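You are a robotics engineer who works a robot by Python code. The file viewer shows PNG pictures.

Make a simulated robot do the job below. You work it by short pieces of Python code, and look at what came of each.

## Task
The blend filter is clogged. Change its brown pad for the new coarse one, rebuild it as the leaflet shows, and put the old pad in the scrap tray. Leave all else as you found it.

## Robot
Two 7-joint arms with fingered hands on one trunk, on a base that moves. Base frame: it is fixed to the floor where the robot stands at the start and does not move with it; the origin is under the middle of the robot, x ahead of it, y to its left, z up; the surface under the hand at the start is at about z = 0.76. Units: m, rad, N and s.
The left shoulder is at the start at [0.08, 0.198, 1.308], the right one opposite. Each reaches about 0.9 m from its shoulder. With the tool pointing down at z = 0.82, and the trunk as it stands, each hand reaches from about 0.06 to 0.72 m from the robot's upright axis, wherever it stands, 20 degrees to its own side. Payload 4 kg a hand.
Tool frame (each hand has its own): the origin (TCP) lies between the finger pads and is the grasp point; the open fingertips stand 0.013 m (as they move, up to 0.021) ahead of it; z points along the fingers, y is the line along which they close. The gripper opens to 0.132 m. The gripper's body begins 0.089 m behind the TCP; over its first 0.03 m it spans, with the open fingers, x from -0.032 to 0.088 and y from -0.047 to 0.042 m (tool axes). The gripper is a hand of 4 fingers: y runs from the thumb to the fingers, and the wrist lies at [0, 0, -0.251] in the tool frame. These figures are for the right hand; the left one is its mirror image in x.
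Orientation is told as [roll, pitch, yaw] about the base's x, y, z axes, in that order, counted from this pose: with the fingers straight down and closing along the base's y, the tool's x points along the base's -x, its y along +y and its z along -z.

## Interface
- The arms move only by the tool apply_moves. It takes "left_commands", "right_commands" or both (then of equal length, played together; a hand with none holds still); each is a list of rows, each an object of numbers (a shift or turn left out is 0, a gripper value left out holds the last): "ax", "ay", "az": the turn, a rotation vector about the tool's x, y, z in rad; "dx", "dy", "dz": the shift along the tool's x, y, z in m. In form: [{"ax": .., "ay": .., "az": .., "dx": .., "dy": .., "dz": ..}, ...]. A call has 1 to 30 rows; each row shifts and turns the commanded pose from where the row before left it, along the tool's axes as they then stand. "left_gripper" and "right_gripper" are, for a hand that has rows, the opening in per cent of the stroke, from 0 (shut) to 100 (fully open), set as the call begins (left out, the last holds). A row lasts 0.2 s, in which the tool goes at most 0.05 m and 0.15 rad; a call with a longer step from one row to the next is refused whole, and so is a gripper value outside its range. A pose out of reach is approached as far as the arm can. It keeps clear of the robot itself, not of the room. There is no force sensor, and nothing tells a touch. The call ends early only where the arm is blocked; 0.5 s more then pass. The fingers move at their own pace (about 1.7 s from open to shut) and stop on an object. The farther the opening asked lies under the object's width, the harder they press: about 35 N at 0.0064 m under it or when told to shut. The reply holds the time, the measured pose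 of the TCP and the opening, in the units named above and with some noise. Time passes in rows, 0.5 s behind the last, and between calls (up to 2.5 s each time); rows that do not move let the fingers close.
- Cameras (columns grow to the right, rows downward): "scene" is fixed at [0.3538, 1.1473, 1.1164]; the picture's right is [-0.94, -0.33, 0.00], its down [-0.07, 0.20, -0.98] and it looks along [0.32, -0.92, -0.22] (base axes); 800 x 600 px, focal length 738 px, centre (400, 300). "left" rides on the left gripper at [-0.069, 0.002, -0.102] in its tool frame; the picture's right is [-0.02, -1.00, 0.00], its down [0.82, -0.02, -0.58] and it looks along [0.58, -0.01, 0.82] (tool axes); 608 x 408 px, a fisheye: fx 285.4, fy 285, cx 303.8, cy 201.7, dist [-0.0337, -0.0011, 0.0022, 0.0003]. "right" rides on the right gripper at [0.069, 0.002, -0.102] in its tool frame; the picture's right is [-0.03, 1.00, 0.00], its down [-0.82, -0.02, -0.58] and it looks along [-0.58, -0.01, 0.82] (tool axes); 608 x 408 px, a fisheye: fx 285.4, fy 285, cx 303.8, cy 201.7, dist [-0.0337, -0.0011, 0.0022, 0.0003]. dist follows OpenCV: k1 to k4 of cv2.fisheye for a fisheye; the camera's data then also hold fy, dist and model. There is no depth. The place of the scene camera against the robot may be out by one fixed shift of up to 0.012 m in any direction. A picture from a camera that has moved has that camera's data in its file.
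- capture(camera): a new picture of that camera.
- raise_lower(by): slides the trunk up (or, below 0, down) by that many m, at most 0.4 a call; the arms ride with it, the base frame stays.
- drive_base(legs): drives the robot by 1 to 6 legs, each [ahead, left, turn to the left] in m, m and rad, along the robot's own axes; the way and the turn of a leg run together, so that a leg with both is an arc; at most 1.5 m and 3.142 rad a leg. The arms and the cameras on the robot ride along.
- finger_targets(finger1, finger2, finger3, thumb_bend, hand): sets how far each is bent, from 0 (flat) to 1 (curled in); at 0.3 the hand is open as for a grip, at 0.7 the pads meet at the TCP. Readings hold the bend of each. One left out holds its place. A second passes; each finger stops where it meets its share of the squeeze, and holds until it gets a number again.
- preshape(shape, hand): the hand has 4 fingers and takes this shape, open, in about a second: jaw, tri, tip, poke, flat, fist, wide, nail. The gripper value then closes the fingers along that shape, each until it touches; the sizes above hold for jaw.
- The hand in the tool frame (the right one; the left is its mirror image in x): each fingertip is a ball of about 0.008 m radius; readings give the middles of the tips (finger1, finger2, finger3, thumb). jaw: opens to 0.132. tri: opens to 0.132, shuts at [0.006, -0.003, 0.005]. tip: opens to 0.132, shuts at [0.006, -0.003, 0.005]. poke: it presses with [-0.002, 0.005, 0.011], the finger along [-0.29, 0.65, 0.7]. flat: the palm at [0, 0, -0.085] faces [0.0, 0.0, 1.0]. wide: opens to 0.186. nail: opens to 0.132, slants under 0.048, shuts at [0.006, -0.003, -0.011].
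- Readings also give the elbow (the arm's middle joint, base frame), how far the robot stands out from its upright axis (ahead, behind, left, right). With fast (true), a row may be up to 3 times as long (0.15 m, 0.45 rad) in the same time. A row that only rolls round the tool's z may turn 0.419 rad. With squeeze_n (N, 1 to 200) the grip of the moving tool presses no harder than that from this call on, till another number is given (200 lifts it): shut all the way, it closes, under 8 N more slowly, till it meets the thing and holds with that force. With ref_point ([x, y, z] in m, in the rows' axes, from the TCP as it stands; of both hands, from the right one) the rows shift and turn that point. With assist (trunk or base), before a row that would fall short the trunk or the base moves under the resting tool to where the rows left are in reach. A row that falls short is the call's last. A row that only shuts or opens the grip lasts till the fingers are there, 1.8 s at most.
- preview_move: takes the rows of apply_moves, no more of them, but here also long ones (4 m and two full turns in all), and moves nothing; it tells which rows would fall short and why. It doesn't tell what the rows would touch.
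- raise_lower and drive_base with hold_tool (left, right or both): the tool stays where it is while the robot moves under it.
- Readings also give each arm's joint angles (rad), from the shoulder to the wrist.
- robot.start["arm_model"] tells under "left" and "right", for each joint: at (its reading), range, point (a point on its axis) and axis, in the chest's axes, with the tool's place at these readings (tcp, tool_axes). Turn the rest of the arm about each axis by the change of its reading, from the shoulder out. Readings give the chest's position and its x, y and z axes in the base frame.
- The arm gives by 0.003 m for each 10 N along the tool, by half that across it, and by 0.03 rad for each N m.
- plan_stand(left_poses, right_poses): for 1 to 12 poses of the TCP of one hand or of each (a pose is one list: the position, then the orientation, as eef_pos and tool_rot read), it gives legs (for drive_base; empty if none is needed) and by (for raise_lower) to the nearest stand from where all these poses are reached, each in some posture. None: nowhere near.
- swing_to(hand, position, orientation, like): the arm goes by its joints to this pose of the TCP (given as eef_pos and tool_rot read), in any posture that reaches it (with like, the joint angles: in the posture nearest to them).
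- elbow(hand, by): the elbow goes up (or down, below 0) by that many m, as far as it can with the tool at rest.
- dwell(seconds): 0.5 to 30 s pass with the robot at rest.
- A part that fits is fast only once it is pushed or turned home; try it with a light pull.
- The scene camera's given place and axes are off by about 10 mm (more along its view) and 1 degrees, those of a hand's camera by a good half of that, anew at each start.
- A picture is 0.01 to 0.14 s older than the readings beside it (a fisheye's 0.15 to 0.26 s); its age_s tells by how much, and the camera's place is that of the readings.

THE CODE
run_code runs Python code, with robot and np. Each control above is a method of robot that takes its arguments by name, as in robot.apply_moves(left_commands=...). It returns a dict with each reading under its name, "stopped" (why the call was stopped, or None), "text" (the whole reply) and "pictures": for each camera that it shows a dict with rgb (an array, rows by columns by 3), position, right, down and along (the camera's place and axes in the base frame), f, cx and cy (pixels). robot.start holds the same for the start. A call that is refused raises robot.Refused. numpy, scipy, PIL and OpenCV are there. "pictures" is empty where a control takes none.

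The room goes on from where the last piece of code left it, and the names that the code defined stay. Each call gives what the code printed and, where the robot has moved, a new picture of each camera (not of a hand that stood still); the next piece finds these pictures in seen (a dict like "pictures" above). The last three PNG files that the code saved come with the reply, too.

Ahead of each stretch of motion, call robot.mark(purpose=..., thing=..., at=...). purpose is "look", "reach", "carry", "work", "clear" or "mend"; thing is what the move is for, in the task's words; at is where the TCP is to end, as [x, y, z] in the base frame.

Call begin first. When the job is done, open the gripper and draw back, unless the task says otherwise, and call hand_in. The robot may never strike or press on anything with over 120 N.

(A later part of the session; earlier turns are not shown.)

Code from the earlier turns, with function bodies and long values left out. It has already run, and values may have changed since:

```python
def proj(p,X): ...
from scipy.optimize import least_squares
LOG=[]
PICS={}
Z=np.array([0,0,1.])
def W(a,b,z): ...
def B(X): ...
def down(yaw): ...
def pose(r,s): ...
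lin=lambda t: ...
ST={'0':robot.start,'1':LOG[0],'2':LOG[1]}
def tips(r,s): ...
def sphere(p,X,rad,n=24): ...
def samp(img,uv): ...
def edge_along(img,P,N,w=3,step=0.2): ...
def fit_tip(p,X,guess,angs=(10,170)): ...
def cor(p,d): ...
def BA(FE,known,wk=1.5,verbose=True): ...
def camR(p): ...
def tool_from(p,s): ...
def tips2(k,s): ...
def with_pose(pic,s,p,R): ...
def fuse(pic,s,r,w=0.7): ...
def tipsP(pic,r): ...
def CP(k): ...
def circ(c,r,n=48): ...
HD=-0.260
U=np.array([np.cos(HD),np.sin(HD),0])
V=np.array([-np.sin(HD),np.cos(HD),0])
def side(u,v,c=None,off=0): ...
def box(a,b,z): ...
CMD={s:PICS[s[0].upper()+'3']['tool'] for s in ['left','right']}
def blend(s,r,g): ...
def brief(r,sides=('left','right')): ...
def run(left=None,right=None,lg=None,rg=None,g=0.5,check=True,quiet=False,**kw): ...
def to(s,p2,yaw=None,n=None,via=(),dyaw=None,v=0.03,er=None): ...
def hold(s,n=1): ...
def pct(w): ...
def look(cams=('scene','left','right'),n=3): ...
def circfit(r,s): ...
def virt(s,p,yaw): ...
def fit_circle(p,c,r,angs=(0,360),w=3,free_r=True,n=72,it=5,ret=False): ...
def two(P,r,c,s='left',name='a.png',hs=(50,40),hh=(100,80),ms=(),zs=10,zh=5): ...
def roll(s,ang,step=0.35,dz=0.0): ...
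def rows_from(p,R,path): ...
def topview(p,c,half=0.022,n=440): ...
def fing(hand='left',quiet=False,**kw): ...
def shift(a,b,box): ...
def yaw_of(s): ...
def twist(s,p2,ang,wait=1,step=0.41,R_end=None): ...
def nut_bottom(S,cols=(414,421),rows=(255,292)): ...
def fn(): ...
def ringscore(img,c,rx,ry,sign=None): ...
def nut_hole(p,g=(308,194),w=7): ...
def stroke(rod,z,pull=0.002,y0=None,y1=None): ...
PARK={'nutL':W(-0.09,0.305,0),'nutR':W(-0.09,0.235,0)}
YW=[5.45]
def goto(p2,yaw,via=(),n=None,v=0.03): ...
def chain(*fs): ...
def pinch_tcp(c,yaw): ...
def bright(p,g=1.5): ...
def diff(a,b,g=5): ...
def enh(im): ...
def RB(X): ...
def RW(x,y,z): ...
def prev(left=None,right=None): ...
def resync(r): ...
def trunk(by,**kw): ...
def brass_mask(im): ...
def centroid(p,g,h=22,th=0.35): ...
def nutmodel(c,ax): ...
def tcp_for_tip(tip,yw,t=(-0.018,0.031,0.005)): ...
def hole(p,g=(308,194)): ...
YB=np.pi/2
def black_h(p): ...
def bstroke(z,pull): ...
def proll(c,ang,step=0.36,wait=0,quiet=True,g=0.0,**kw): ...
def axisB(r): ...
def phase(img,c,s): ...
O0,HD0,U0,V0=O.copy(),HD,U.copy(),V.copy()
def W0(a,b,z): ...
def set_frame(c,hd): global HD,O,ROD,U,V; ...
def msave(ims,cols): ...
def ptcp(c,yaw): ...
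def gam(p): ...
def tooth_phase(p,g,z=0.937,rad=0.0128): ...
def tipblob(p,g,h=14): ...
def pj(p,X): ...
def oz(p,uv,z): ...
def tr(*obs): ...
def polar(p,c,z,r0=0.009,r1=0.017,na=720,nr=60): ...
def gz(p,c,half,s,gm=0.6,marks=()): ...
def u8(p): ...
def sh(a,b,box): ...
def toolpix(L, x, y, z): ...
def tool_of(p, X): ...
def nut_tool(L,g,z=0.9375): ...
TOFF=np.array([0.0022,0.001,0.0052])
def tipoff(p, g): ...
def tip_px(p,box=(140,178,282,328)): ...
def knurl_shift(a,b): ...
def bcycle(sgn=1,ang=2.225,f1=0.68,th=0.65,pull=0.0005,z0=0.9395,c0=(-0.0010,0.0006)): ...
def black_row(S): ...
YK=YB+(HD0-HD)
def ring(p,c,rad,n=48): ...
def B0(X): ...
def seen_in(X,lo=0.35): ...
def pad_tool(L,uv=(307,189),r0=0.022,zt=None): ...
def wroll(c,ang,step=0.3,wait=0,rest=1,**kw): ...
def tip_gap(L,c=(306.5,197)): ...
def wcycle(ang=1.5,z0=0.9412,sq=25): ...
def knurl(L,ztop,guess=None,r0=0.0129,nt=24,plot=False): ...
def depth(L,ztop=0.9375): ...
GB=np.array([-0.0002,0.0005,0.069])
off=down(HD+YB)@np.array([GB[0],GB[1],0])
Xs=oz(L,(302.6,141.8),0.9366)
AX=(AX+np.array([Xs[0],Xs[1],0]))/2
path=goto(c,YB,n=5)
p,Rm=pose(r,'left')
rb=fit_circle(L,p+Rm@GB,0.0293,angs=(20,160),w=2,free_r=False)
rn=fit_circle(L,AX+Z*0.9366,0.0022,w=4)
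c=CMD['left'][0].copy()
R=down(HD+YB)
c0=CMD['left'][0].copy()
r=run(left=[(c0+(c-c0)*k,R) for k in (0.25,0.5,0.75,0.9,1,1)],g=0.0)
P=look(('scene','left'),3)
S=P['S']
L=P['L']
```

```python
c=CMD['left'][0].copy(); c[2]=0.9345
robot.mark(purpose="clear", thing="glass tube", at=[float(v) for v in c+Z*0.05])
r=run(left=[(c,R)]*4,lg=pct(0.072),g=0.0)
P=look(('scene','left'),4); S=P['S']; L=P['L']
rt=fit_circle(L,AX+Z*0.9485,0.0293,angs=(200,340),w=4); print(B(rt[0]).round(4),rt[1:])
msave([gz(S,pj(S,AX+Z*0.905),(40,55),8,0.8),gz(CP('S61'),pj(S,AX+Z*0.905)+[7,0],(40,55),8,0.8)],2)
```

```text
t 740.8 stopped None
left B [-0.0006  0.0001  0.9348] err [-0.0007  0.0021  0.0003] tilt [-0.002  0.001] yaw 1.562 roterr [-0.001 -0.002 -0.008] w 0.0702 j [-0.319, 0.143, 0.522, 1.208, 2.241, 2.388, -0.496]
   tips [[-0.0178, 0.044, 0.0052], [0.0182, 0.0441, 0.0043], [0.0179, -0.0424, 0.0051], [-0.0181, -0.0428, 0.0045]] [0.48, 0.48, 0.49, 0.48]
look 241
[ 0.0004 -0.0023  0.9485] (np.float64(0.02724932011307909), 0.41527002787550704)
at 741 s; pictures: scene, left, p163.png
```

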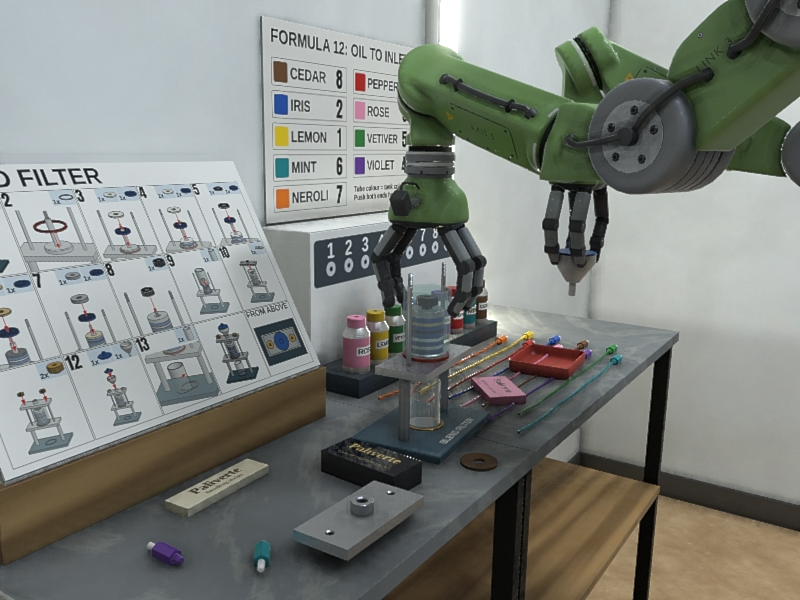

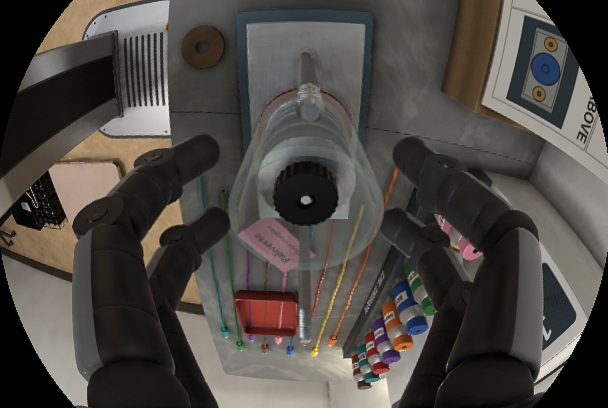

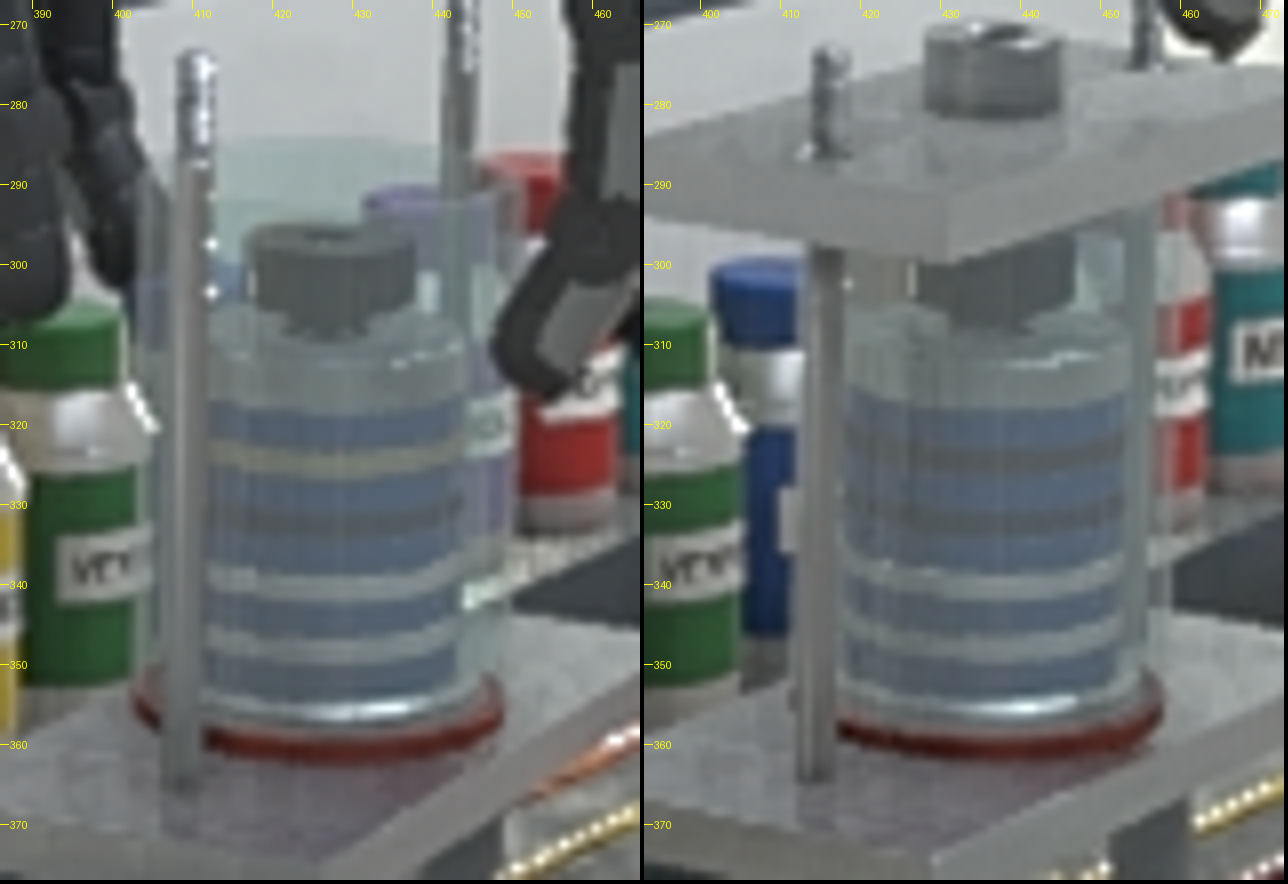

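```python
PL=np.array(PARK['sock'])*[1,1,0]; print(B(PL),B(PARK['plate']))
r=run(left=goto(W(0,0,0.975),YB,n=2),g=0.0,quiet=True)
robot.mark(purpose="reach", thing="top plate", at=[float(PL[0]),float(PL[1]),0.784])
c=PL+Z*0.815
path=goto(c,YK,via=[W(-0.004,0.008,0.998),W(-0.025,0.07,1.003),W(-0.05,0.18,0.94),PL+Z*0.855-0.008*V],n=14)
print([B(p).round(3).tolist() for p,R in path])
r=run(left=path+[path[-1]]*2,lg=pct(0.078),g=0.0)
P=look(('scene','left'),3); S=P['S']; L=P['L']
hs=[]
for sg in (1,-1):
    rs=fit_circle(L,PL+sg*0.048*V0+Z*0.7835,0.004,w=6); print(B0(rs[0]).round(4),rs[1:]); hs.append(rs[0])
rk=fit_circle(L,PL+Z*0.7987,0.0045,w=5); print('socket',B0(rk[0]).round(4),rk[1:])
msave([gz(L,(304,165),(120,110),5,0.9,marks=[np.array(ring(L,h,0.004)) for h in hs]+[np.array(ring(L,rk[0],rk[1]))])],1)
```

```text
[-0.05965578  0.26042468  0.        ] [-0.06187481  0.25943784  0.        ]
[[-0.002, 0.004, 0.991], [-0.006, 0.013, 0.999], [-0.015, 0.036, 1.002], [-0.024, 0.067, 1.003], [-0.032, 0.095, 0.998], [-0.039, 0.125, 0.983], [-0.045, 0.154, 0.961], [-0.05, 0.181, 0.939], [-0.054, 0.207, 0.917], [-0.057, 0.23, 0.894], [-0.059, 0.246, 0.87], [-0.06, 0.254, 0.849], [-0.06, 0.259, 0.829], [-0.06, 0.26, 0.815]]
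t 746.9 stopped None
left B [-0.0587  0.2623  0.8138] err [ 0.001   0.0019 -0.0012] tilt [-0.003 -0.003] yaw 1.449 roterr [ 0.002 -0.004 -0.004] w 0.0762 j [0.309, -0.159, 0.501, 1.241, 2.522, 1.92, -0.958]
   tips [[-0.0185, 0.0467, 0.0047], [0.0184, 0.0457, 0.0051], [0.0181, -0.0457, 0.0056], [-0.0183, -0.0477, 0.0043]] [0.47, 0.47, 0.47, 0.48]
look 242
[-0.0823  0.3086  0.7835] (np.float64(0.004205076966427327), 0.4152857439368661)
[-0.0808  0.2117  0.7835] (np.float64(0.004368722528517013), 0.3008552907950956)
socket [-0.0813  0.2613  0.7987] (np.float64(0.006426598715787721), 0.15063531576901232)
at 747 s; pictures: scene, left, p164.png
```

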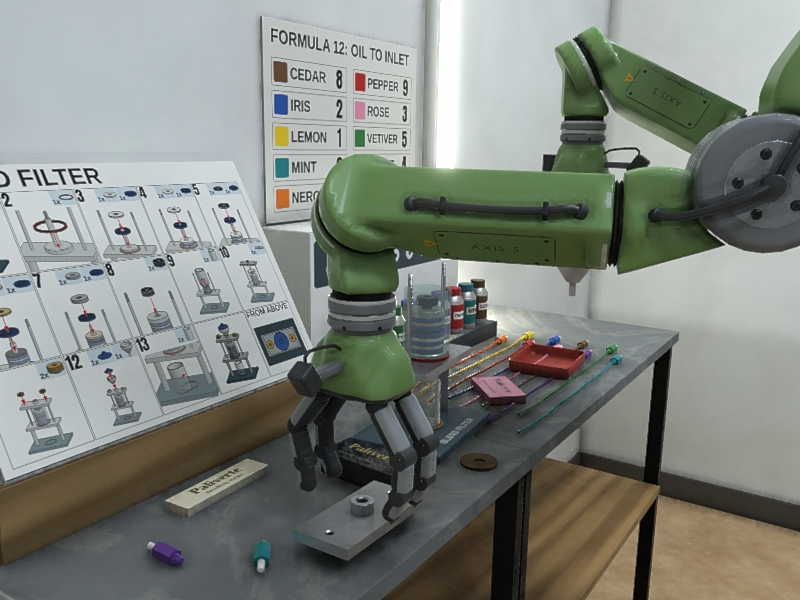

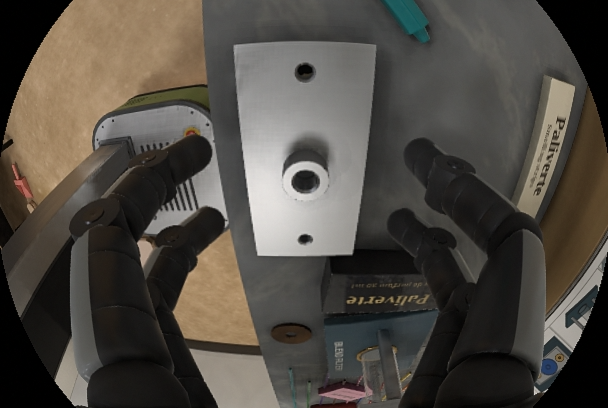

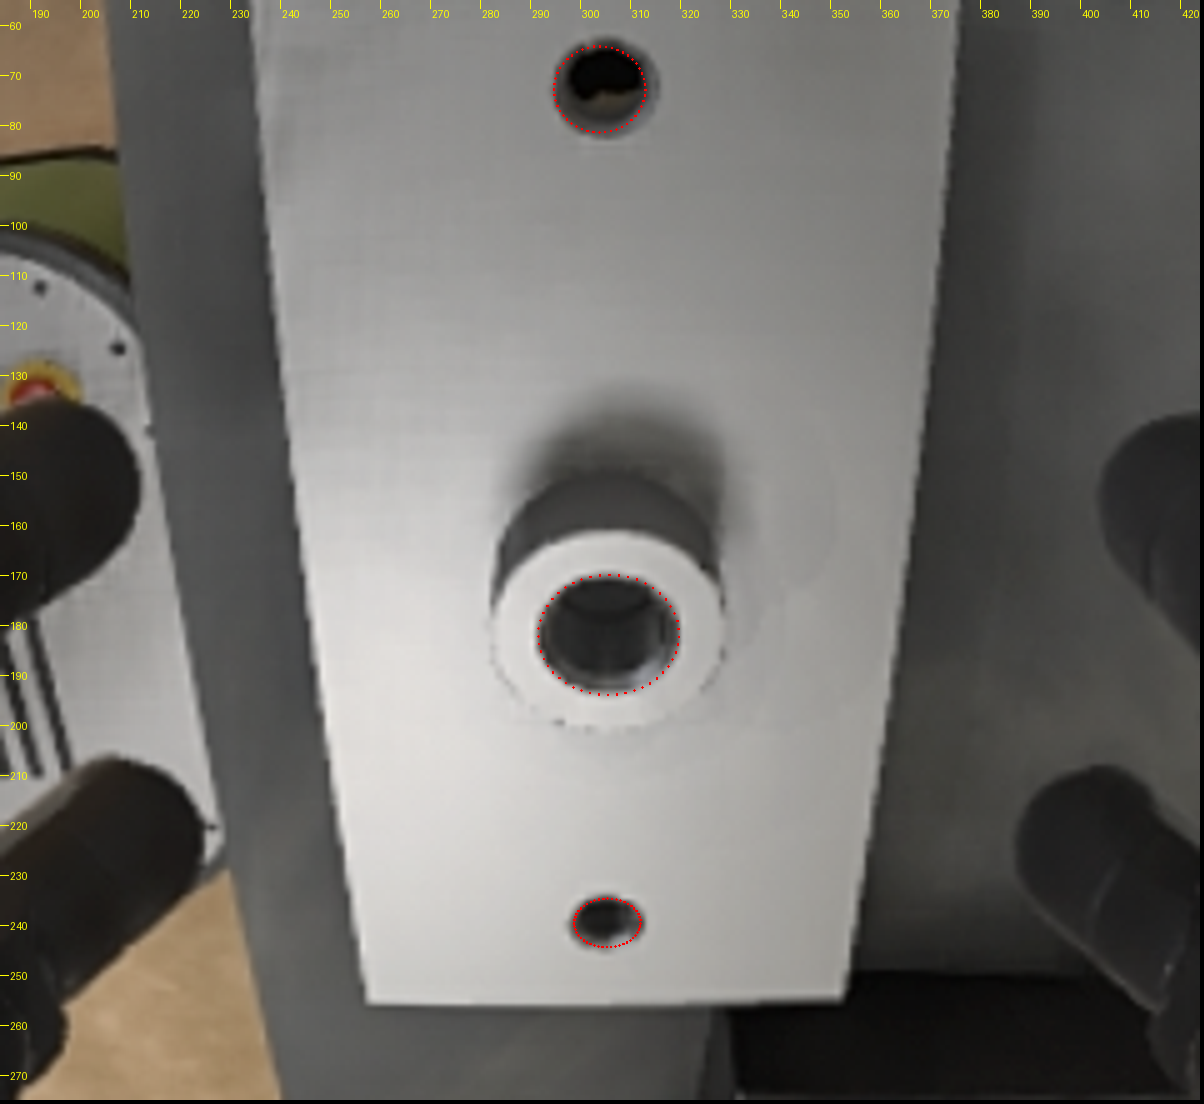

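```python
PL=W0(-0.0813,0.2605,0)
c=PL+Z*0.7845-0.0005*U-0.0012*V
path=goto(c,YK+0.012,n=4)
r=run(left=path+[path[-1]],g=0.0)
r=run(left=hold('left',1),lg=0,squeeze_n=25,g=0.0); zg=pose(r,'left')[0][2]
robot.mark(purpose="carry", thing="top plate", at=[float(v) for v in AX+Z*0.958])
path=goto(c+Z*0.05,YK+0.012,n=5)
r=run(left=path+[path[-1]],g=0.0)
P=look(('scene','left'),3); S=P['S']; L=P['L']
p,Rm=pose(r,'left')
def plate_tool(L,p,Rm,ztop):
    out=[]
    for sg in (-1,1):
        X=p+Rm@np.array([sg*0.0485,0,ztop])
        rs=fit_circle(L,X,0.0046,w=5); rs=fit_circle(L,rs[0],0.0046,w=2); out.append((tool_of(L,rs[0])+TOFF,rs))
    return out
o=plate_tool(L,p,Rm,zg-0.784)
for t_,rs in o: print(t_.round(4),rs[1:])
msave([gz(L,(304,180),(120,120),4,0.9,marks=[np.array(ring(L,rs[0],rs[1])) for t_,rs in o]),gz(S,pj(S,p-Z*0.02),(80,80),6,0.8)],2)
```

```text
t 748.4 stopped None
left B [-0.0576  0.2633  0.7849] err [0.0024 0.004  0.0004] tilt [-0.001 -0.001] yaw 1.458 roterr [ 0.001 -0.001 -0.007] w 0.0762 j [0.307, -0.105, 0.41, 1.215, 2.562, 1.838, -0.908]
   tips [[-0.0185, 0.0467, 0.0047], [0.0184, 0.0457, 0.0051], [0.0181, -0.0457, 0.0056], [-0.0183, -0.0477, 0.0043]] [0.47, 0.47, 0.47, 0.48]
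t 749.9 stopped None
left B [-0.0578  0.2619  0.7833] err [ 0.0022  0.0025 -0.0012] tilt [-0.001 -0.001] yaw 1.458 roterr [ 0.001 -0.001 -0.007] w 0.0536 j [0.305, -0.103, 0.408, 1.213, 2.564, 1.834, -0.904]
   tips [[-0.0177, 0.0357, 0.0048], [0.018, 0.035, 0.0049], [0.0181, -0.0336, 0.0045], [-0.0177, -0.0329, 0.0051]] [0.53, 0.54, 0.55, 0.54]
t 751.4 stopped None
left B [-0.0573  0.2629  0.8358] err [0.0027 0.0036 0.0013] tilt [-0.002 -0.001] yaw 1.457 roterr [ 0.    -0.002 -0.007] w 0.0536 j [0.307, -0.18, 0.534, 1.311, 2.456, 2.046, -1.014]
   tips [[-0.0177, 0.0357, 0.0048], [0.018, 0.035, 0.0049], [0.0181, -0.0336, 0.0045], [-0.0177, -0.0329, 0.0051]] [0.53, 0.54, 0.55, 0.54]
look 243
[-0.0482  0.0018 -0.0014] (np.float64(0.0040802236152073035), 0.4091448460015441)
[ 0.0492 -0.0001 -0.0014] (np.float64(0.00443736493356507), 0.11021972386241635)
at 751 s; pictures: scene, left, p165.png
```

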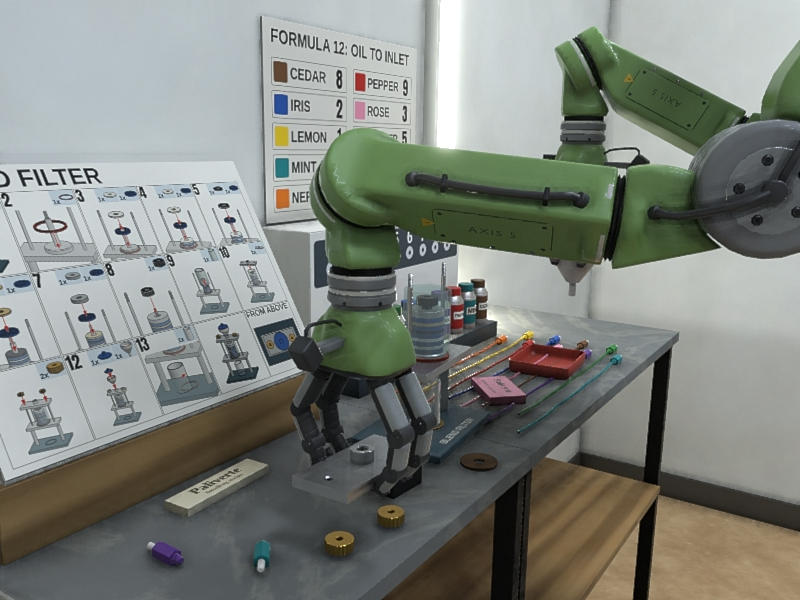

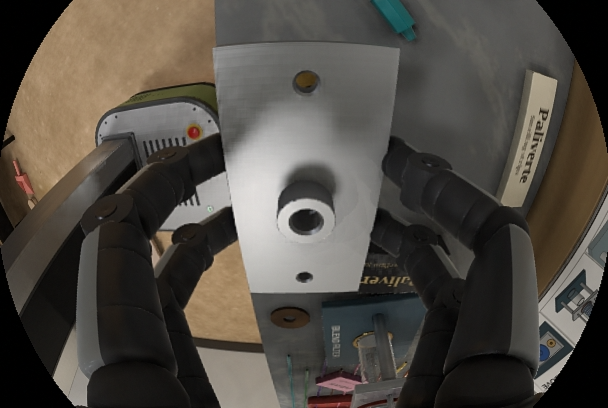

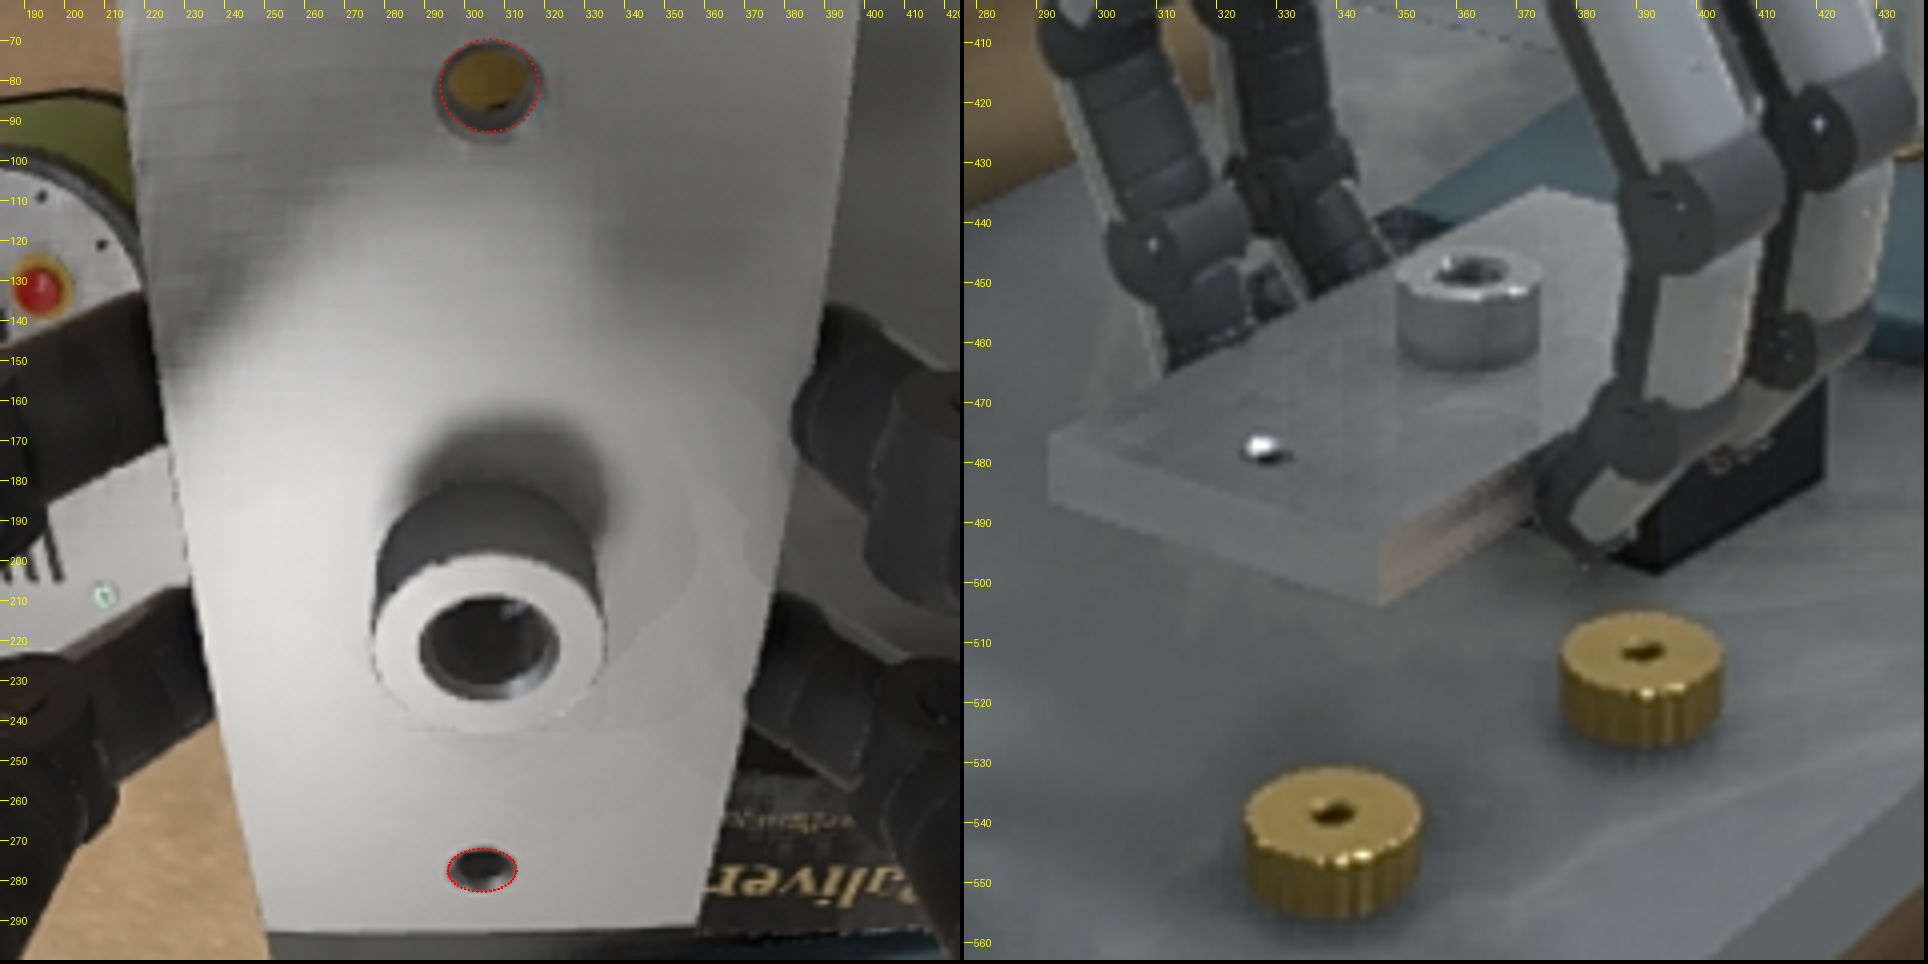

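```python
RT=[]
ims=[]
for k in ['L238','L239','L240','L241']:
    L_=CP(k); row=[]
    for sg in (1,-1):
        rs=fit_circle(L_,AX+sg*0.0487*V+Z*0.9735,0.0022,w=7 if sg>0 else 4); rs=fit_circle(L_,rs[0],0.0022,w=2); row.append(rs[0])
        ims.append(gz(L_,pj(L_,rs[0]),(20,20),6,0.9,marks=[np.array(ring(L_,rs[0],rs[1],16))]))
        print(k,B(rs[0]).round(4),np.round(rs[1:],4))
    d=row[0]-row[1]; print('   angle',np.arctan2(-d@U,d@V).round(4),np.linalg.norm(d).round(4)); RT.append(row)
msave(ims,8)
```

```text
L238 [0.0001 0.0465 0.9735] [0.0024 0.3404]
L238 [-0.0006 -0.0504  0.9735] [0.002  0.1533]
   angle -0.0073 0.0969
L239 [0.0001 0.0475 0.9735] [0.0027 0.5878]
L239 [-0.0009 -0.0519  0.9735] [0.002  0.1108]
   angle -0.0107 0.0994
L240 [-0.0009  0.0486  0.9735] [0.0024 0.3841]
L240 [-0.0009 -0.0504  0.9735] [0.0022 0.1491]
   angle -0.0002 0.099
L241 [-0.0006  0.0483  0.9735] [0.002 0.166]
L241 [-0.0013 -0.0506  0.9735] [0.0021 0.1874]
   angle -0.0072 0.0989
at 751 s; pictures: p166.png
```

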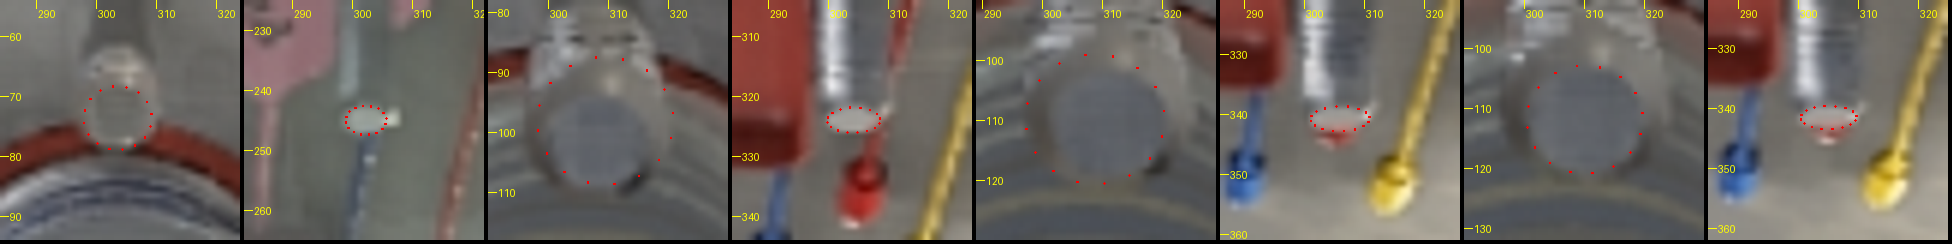

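```python
L=CP('L243'); p,Rm=pose(ST['243'],'left'); zt=p[2]+0.0009
def edge_line(L,uv0,uv1,z,n=30,w=4):
    uv0=np.array(uv0,float);uv1=np.array(uv1,float)
    X0=oz(L,uv0,z);X1=oz(L,uv1,z)
    Xs=X0+np.linspace(0,1,n)[:,None]*(X1-X0); Pp=proj(L,Xs); T=np.gradient(Pp,axis=0); N=np.stack([T[:,1],-T[:,0]],1); N/=np.linalg.norm(N,axis=1)[:,None]
    E,s=edge_along(L['rgb'],Pp,N,w=w)
    return np.array([tool_of(L,oz(L,e,z))+TOFF for e in E])
ms=[]
for a_,b_ in [((214,62),(250,288)),((398,62),(359,286))]:
    Q=edge_line(L,a_,b_,zt); so=least_squares(lambda k:k[0]*Q[:,0]+k[1]-Q[:,1],[0,Q[:,1].mean()],loss='soft_l1',f_scale=0.0001); print(so.x.round(4),np.median(np.abs(so.fun))); ms.append(so.x)
mm=np.mean(ms,0); print(mm)
h1=tool_of(L,oz(L,(306,82.5),zt))+TOFF; h2=tool_of(L,oz(L,(304.5,277.3),zt))+TOFF; print(h1.round(4),h2.round(4))
PC=np.array([(h1[0]+h2[0])/2,mm[1],0.0]); YPL=YB-0.007+mm[0]; print(PC,YPL-YB)
AX=W(-0.0005,-0.0010,0)
off=down(HD+YPL)@PC
c=AX-off+Z*0.992
path=goto(c,YPL,via=[W(-0.056,0.25,0.89),W(-0.045,0.19,0.985),W(-0.022,0.09,1.022),W(-0.003,0.012,1.022),AX-off+Z*1.005],n=18)
print([B(p).round(3).tolist() for p,R in path])
```

```text
[-0.0271  0.0316] 8.790940840219114e-05
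[-0.0096 -0.0298] 8.308013431620326e-05
[-0.01838542  0.00093717]
[-0.0479  0.0019 -0.0016] [ 0.0486 -0.0001 -0.0016]
[0.0003552  0.00093717 0.        ] -0.02538541847614728
[[-0.059, 0.259, 0.846], [-0.058, 0.257, 0.86], [-0.057, 0.253, 0.878], [-0.055, 0.248, 0.898], [-0.054, 0.239, 0.92], [-0.051, 0.226, 0.944], [-0.049, 0.209, 0.967], [-0.045, 0.191, 0.984], [-0.041, 0.169, 0.998], [-0.035, 0.143, 1.01], [-0.028, 0.115, 1.019], [-0.022, 0.089, 1.022], [-0.016, 0.063, 1.022], [-0.01, 0.038, 1.022], [-0.005, 0.019, 1.022], [-0.001, 0.005, 1.018], [0.0, -0.001, 1.003], [0.0, -0.001, 0.992]]
at 751 s; pictures: none, as the robot has not moved
```

```python
r=run(left=path+[path[-1]]*2,g=0.0)
P=look(('scene','left'),3); S=P['S']; L=P['L']
p,Rm=pose(r,'left')
print('holes',B(p+Rm@h1).round(4),B(p+Rm@h2).round(4))
msave([gz(L,(306,82),(30,30),10,0.9,marks=[pj(L,AX+0.0487*V+0.0003*U+Z*0.9735)]),gz(S,pj(S,AX+Z*0.97),(75,37),8,0.9)],2)
```

```text
t 756.1 stopped None
left B [0.0033 0.0004 0.9942] err [0.0028 0.001  0.0022] tilt [ 0.003 -0.002] yaw 1.54 roterr [ 0.002  0.003 -0.005] w 0.0534 j [-0.318, 0.124, 0.691, 1.192, 2.0, 2.69, -0.761]
   tips [[-0.0177, 0.0357, 0.0048], [0.018, 0.035, 0.0049], [0.0181, -0.0336, 0.0045], [-0.0177, -0.0329, 0.0051]] [0.53, 0.54, 0.55, 0.54]
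look 244
holes [0.0029 0.0483 0.9959] [ 0.0019 -0.0482  0.9957]
at 756 s; pictures: scene, left
```

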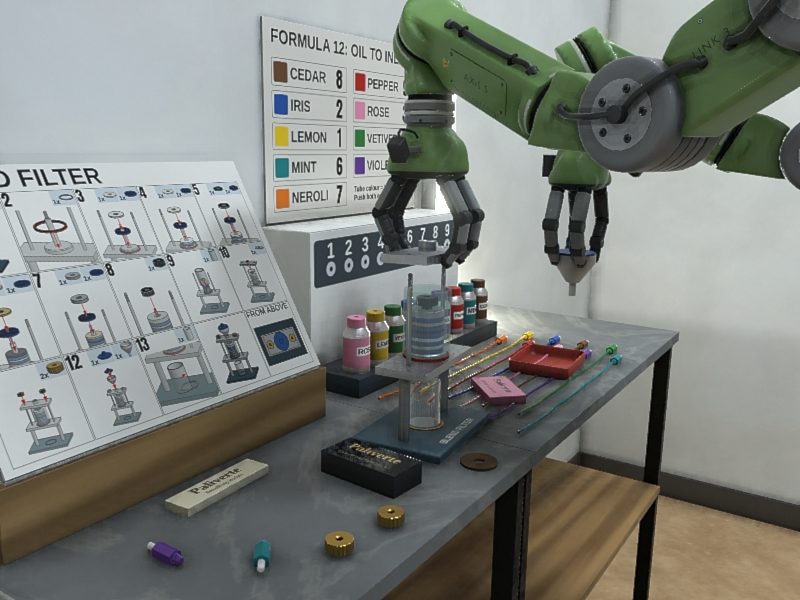

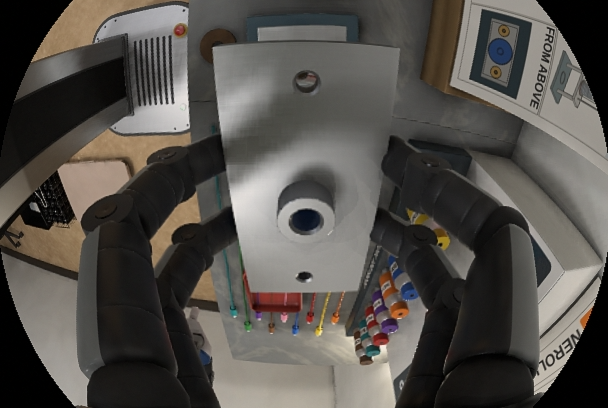

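```python
R=down(HD+YPL+0.002); YW[0]=YPL+0.002
c0=CMD['left'][0].copy(); c1=c0-0.0020*U-0.0004*V; c1[2]=0.9835
r=run(left=[(c0+(c1-c0)*0.6,R),(c1,R),(c1,R),(c1,R)],g=0.0)
P=look(('scene','left'),3); S=P['S']; L=P['L']
p,Rm=pose(r,'left')
print('holes',B(p+Rm@h1).round(4),B(p+Rm@h2).round(4))
msave([gz(L,(306,82),(30,30),10,0.9,marks=[pj(L,AX+0.0487*V+0.0003*U+Z*0.9735),np.array(ring(L,p+Rm@(h1-TOFF+[0,0,0.01]),0.0036,24))]),gz(S,pj(S,AX+Z*0.97),(75,37),8,0.9)],2)
```

```text
t 756.9 stopped None
left B [-0.0003  0.0005  0.9843] err [0.0013 0.0015 0.0008] tilt [ 0.004 -0.002] yaw 1.542 roterr [ 0.003  0.004 -0.006] w 0.0534 j [-0.319, 0.127, 0.653, 1.215, 2.03, 2.655, -0.728]
   tips [[-0.0177, 0.0357, 0.0048], [0.018, 0.035, 0.0049], [0.0181, -0.0336, 0.0045], [-0.0177, -0.0329, 0.0051]] [0.53, 0.54, 0.55, 0.54]
look 245
holes [-0.0007  0.0484  0.986 ] [-0.0016 -0.0481  0.9858]
at 757 s; pictures: scene, left
```

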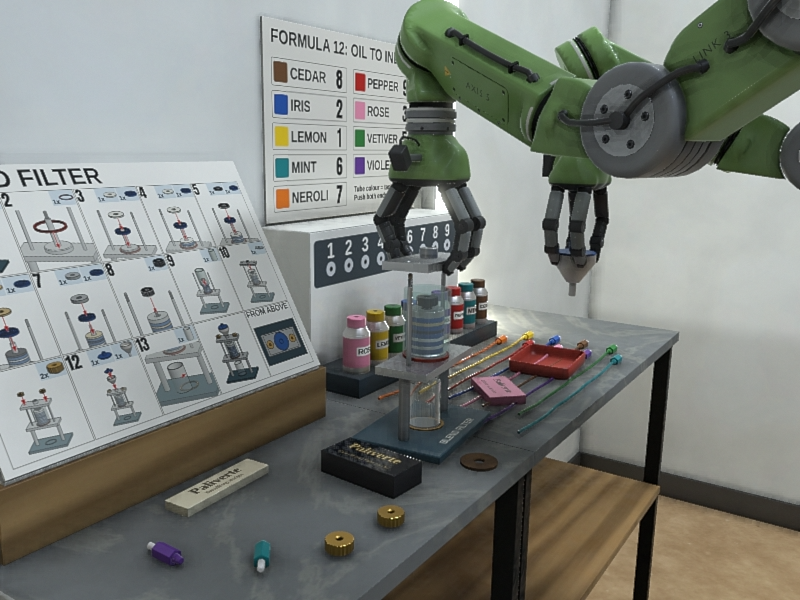

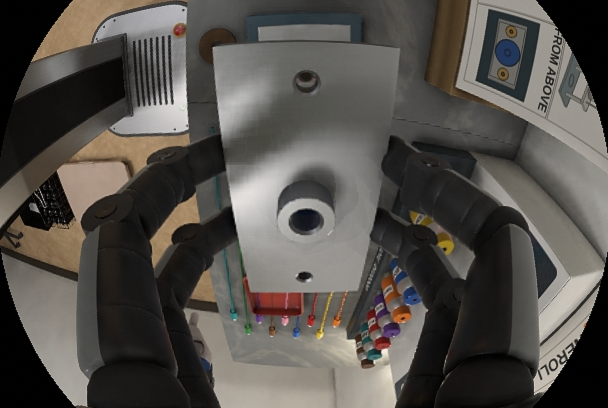

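View /workdir/runs/start0/p168.png

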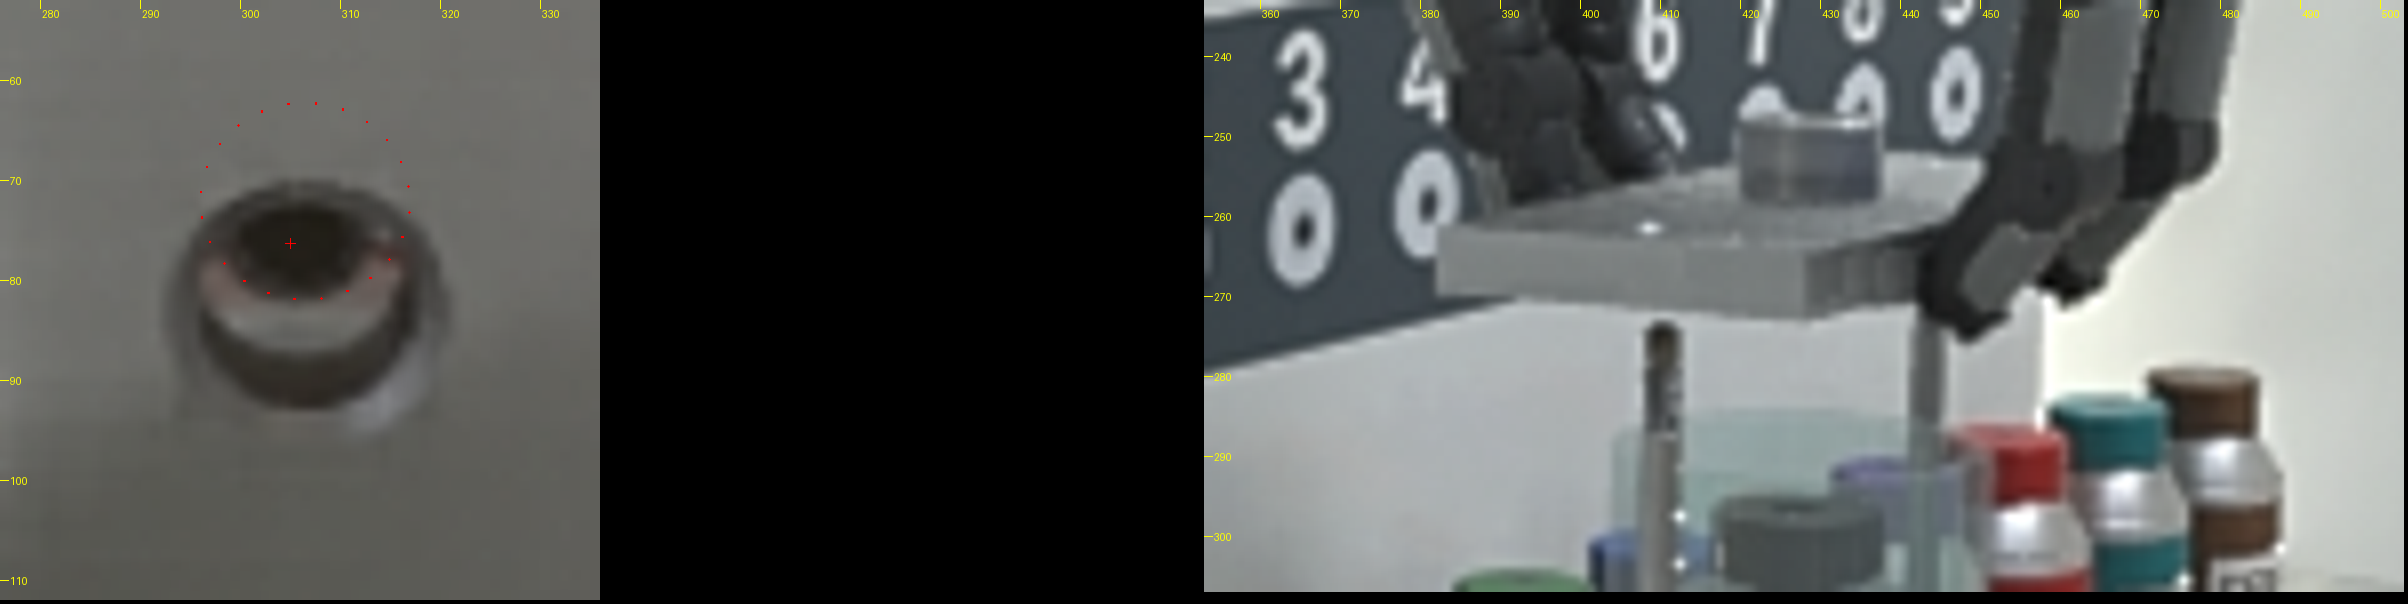

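```python
c0=CMD['left'][0].copy(); c1=c0+0.0003*U-0.0005*V; c1[2]=0.977
r=run(left=[(c0+(c1-c0)*k,R) for k in (0.3,0.6,0.85,1,1)],g=0.0)
p,Rm=pose(r,'left')
if p[2]<0.9795:
    c2=c1.copy(); c2[2]=0.9535
    r=run(left=[(c1+(c2-c1)*k,R) for k in (0.2,0.45,0.7,0.87,0.96,1,1)],g=0.0)
P=look(('scene','left'),3); S=P['S']; L=P['L']
msave([gz(S,pj(S,AX+Z*0.93),(60,55),7,0.8),gz(CP('S61'),pj(S,AX+Z*0.93)+[7,0],(60,55),7,0.8)],2)
```

```text
t 758.1 stopped None
left B [ 0.0004 -0.0006  0.9773] err [0.0017 0.0009 0.0003] tilt [ 0.002 -0.002] yaw 1.545 roterr [ 0.002  0.002 -0.002] w 0.0536 j [-0.321, 0.133, 0.623, 1.229, 2.054, 2.625, -0.7]
   tips [[-0.0177, 0.0357, 0.0048], [0.018, 0.035, 0.0049], [0.0181, -0.0336, 0.0045], [-0.0177, -0.0329, 0.0051]] [0.53, 0.54, 0.54, 0.54]
t 759.6 stopped None
left B [ 0.0001 -0.0007  0.9553] err [0.0014 0.0009 0.0018] tilt [-0.001 -0.001] yaw 1.545 roterr [ 0.001 -0.001 -0.002] w 0.054 j [-0.319, 0.157, 0.529, 1.255, 2.14, 2.52, -0.613]
   tips [[-0.0177, 0.0357, 0.0048], [0.018, 0.035, 0.0049], [0.0181, -0.0336, 0.0045], [-0.0177, -0.0329, 0.0051]] [0.53, 0.54, 0.54, 0.54]
look 246
at 760 s; pictures: scene, left, p169.png
```

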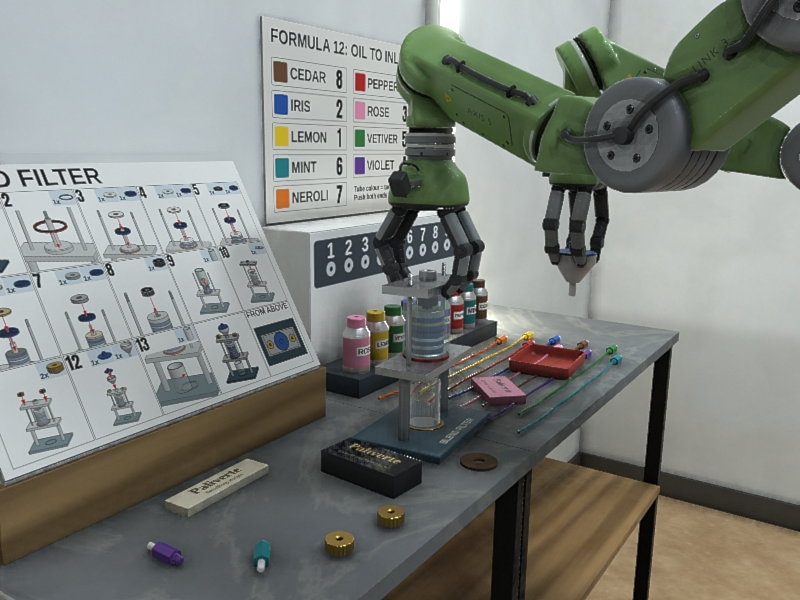

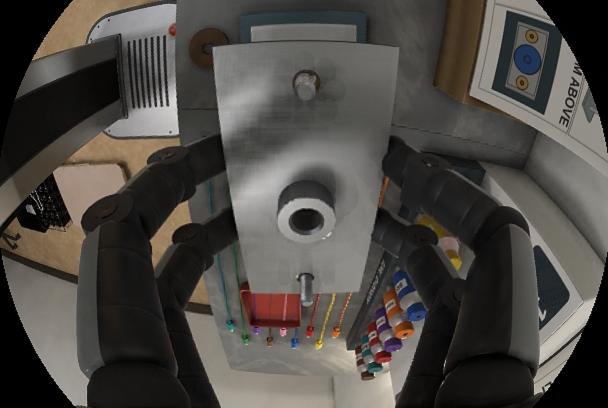

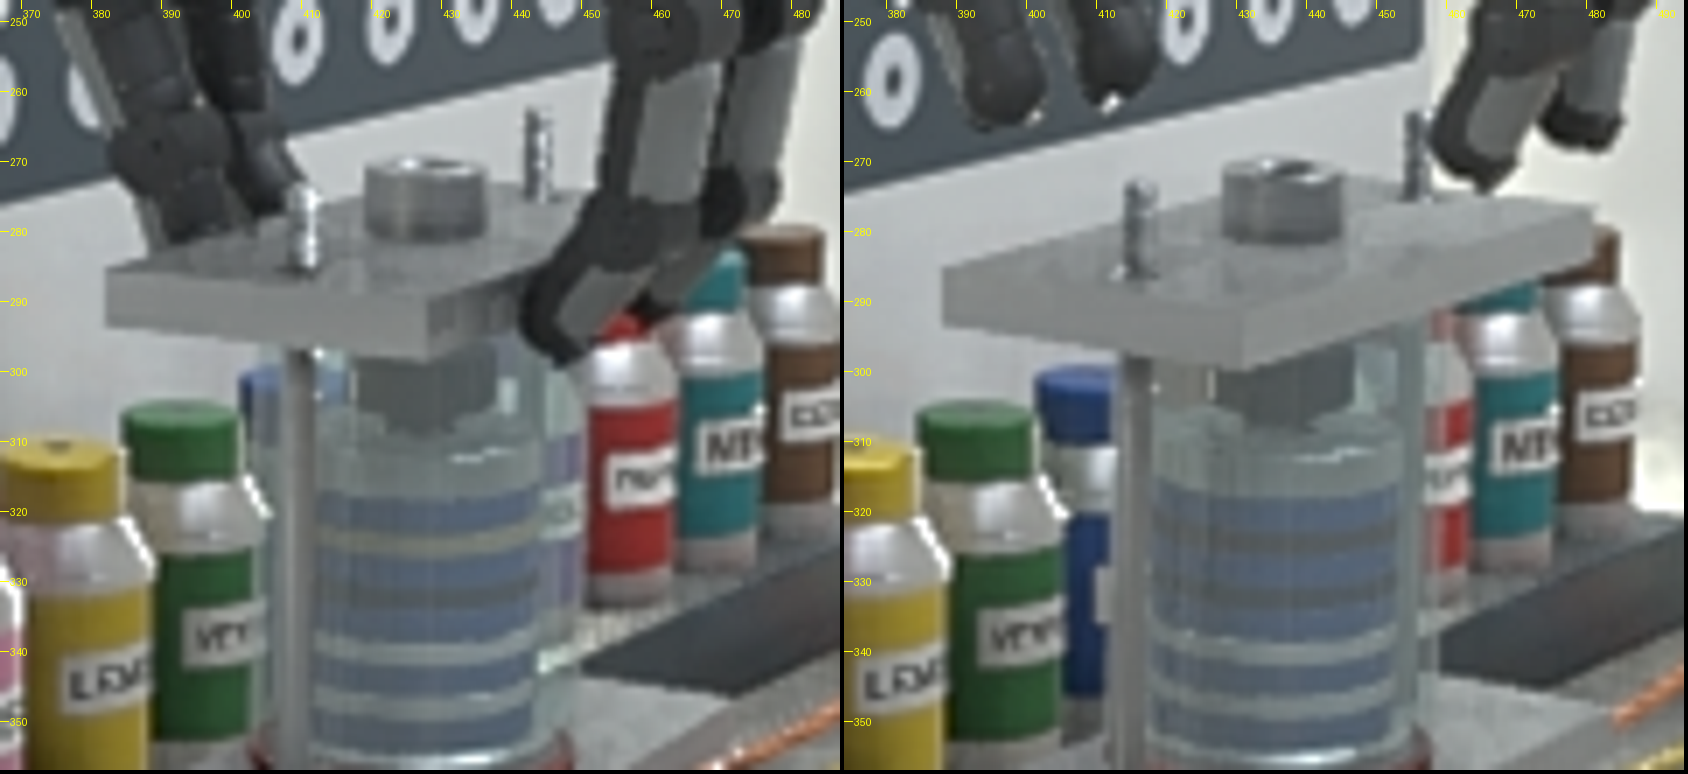

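```python
c=CMD['left'][0].copy(); c[2]=0.955
robot.mark(purpose="clear", thing="top plate", at=[float(v) for v in c+Z*0.05])
r=run(left=[(c,R)]*4,lg=pct(0.08),g=0.0)
P=look(('scene','left'),4); S=P['S']; L=P['L']
msave([gz(S,pj(S,AX+Z*0.95),(60,35),8,0.8),gz(CP('S61'),pj(S,AX+Z*0.95)+[7,0],(60,35),8,0.8)],2)
for k in ['nutL','nutR']: print(k,B(PARK[k]),B0(PARK[k]))
for uv in [(339.5,538.5),(390.8,511.5)]: print(B(oz(S,uv,0.772)).round(4))
print([(r_['t'],B(r_['left_eef_pos']).round(4).tolist(),r_['left_joint angles'][6]) for r_ in LOG if 20<r_['t']<60][:20])
```

```text
t 760.8 stopped None
left B [ 0.0002 -0.0007  0.9553] err [0.0015 0.0009 0.0003] tilt [ 0.    -0.001] yaw 1.546 roterr [ 0.001 -0.    -0.002] w 0.0782 j [-0.319, 0.157, 0.529, 1.253, 2.14, 2.52, -0.614]
   tips [[-0.017, 0.0481, 0.0049], [0.0175, 0.0469, 0.0051], [0.0187, -0.0485, 0.0045], [-0.0183, -0.0483, 0.0048]] [0.46, 0.46, 0.46, 0.47]
look 247
nutL [-0.05258521  0.29210276  0.        ] [-0.07814235  0.29265838  0.        ]
nutR [-0.07116441  0.22677292  0.        ] [-0.08886777  0.2255902   0.        ]
[-0.0529  0.2887  0.772 ]
[-0.0703  0.2223  0.772 ]
[(23.4, [-0.0024, 0.0379, 1.0049], -2.721), (24.9, [-0.0045, 0.0409, 0.972], -2.655), (25.8, [-0.0044, 0.0406, 0.9725], -2.656), (26.9, [-0.0048, 0.0409, 0.9713], -2.049), (30.6, [-0.0012, 0.0409, 0.972], 2.361), (31.5, [-0.0018, 0.0413, 0.9754], 2.356), (32.8, [-0.0034, 0.0397, 0.9776], 2.349), (37.9, [-0.0036, 0.0413, 0.9734], -2.74), (42.2, [-0.0026, 0.0397, 0.9745], 2.403), (46.5, [-0.0045, 0.0414, 0.9727], -2.742), (50.8, [-0.0033, 0.0396, 0.9772], 2.438), (55.1, [-0.0051, 0.0411, 0.9748], -2.742), (59.4, [-0.0026, 0.0396, 0.9747], 2.454)]
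at 761 s; pictures: scene, left, p170.png
```

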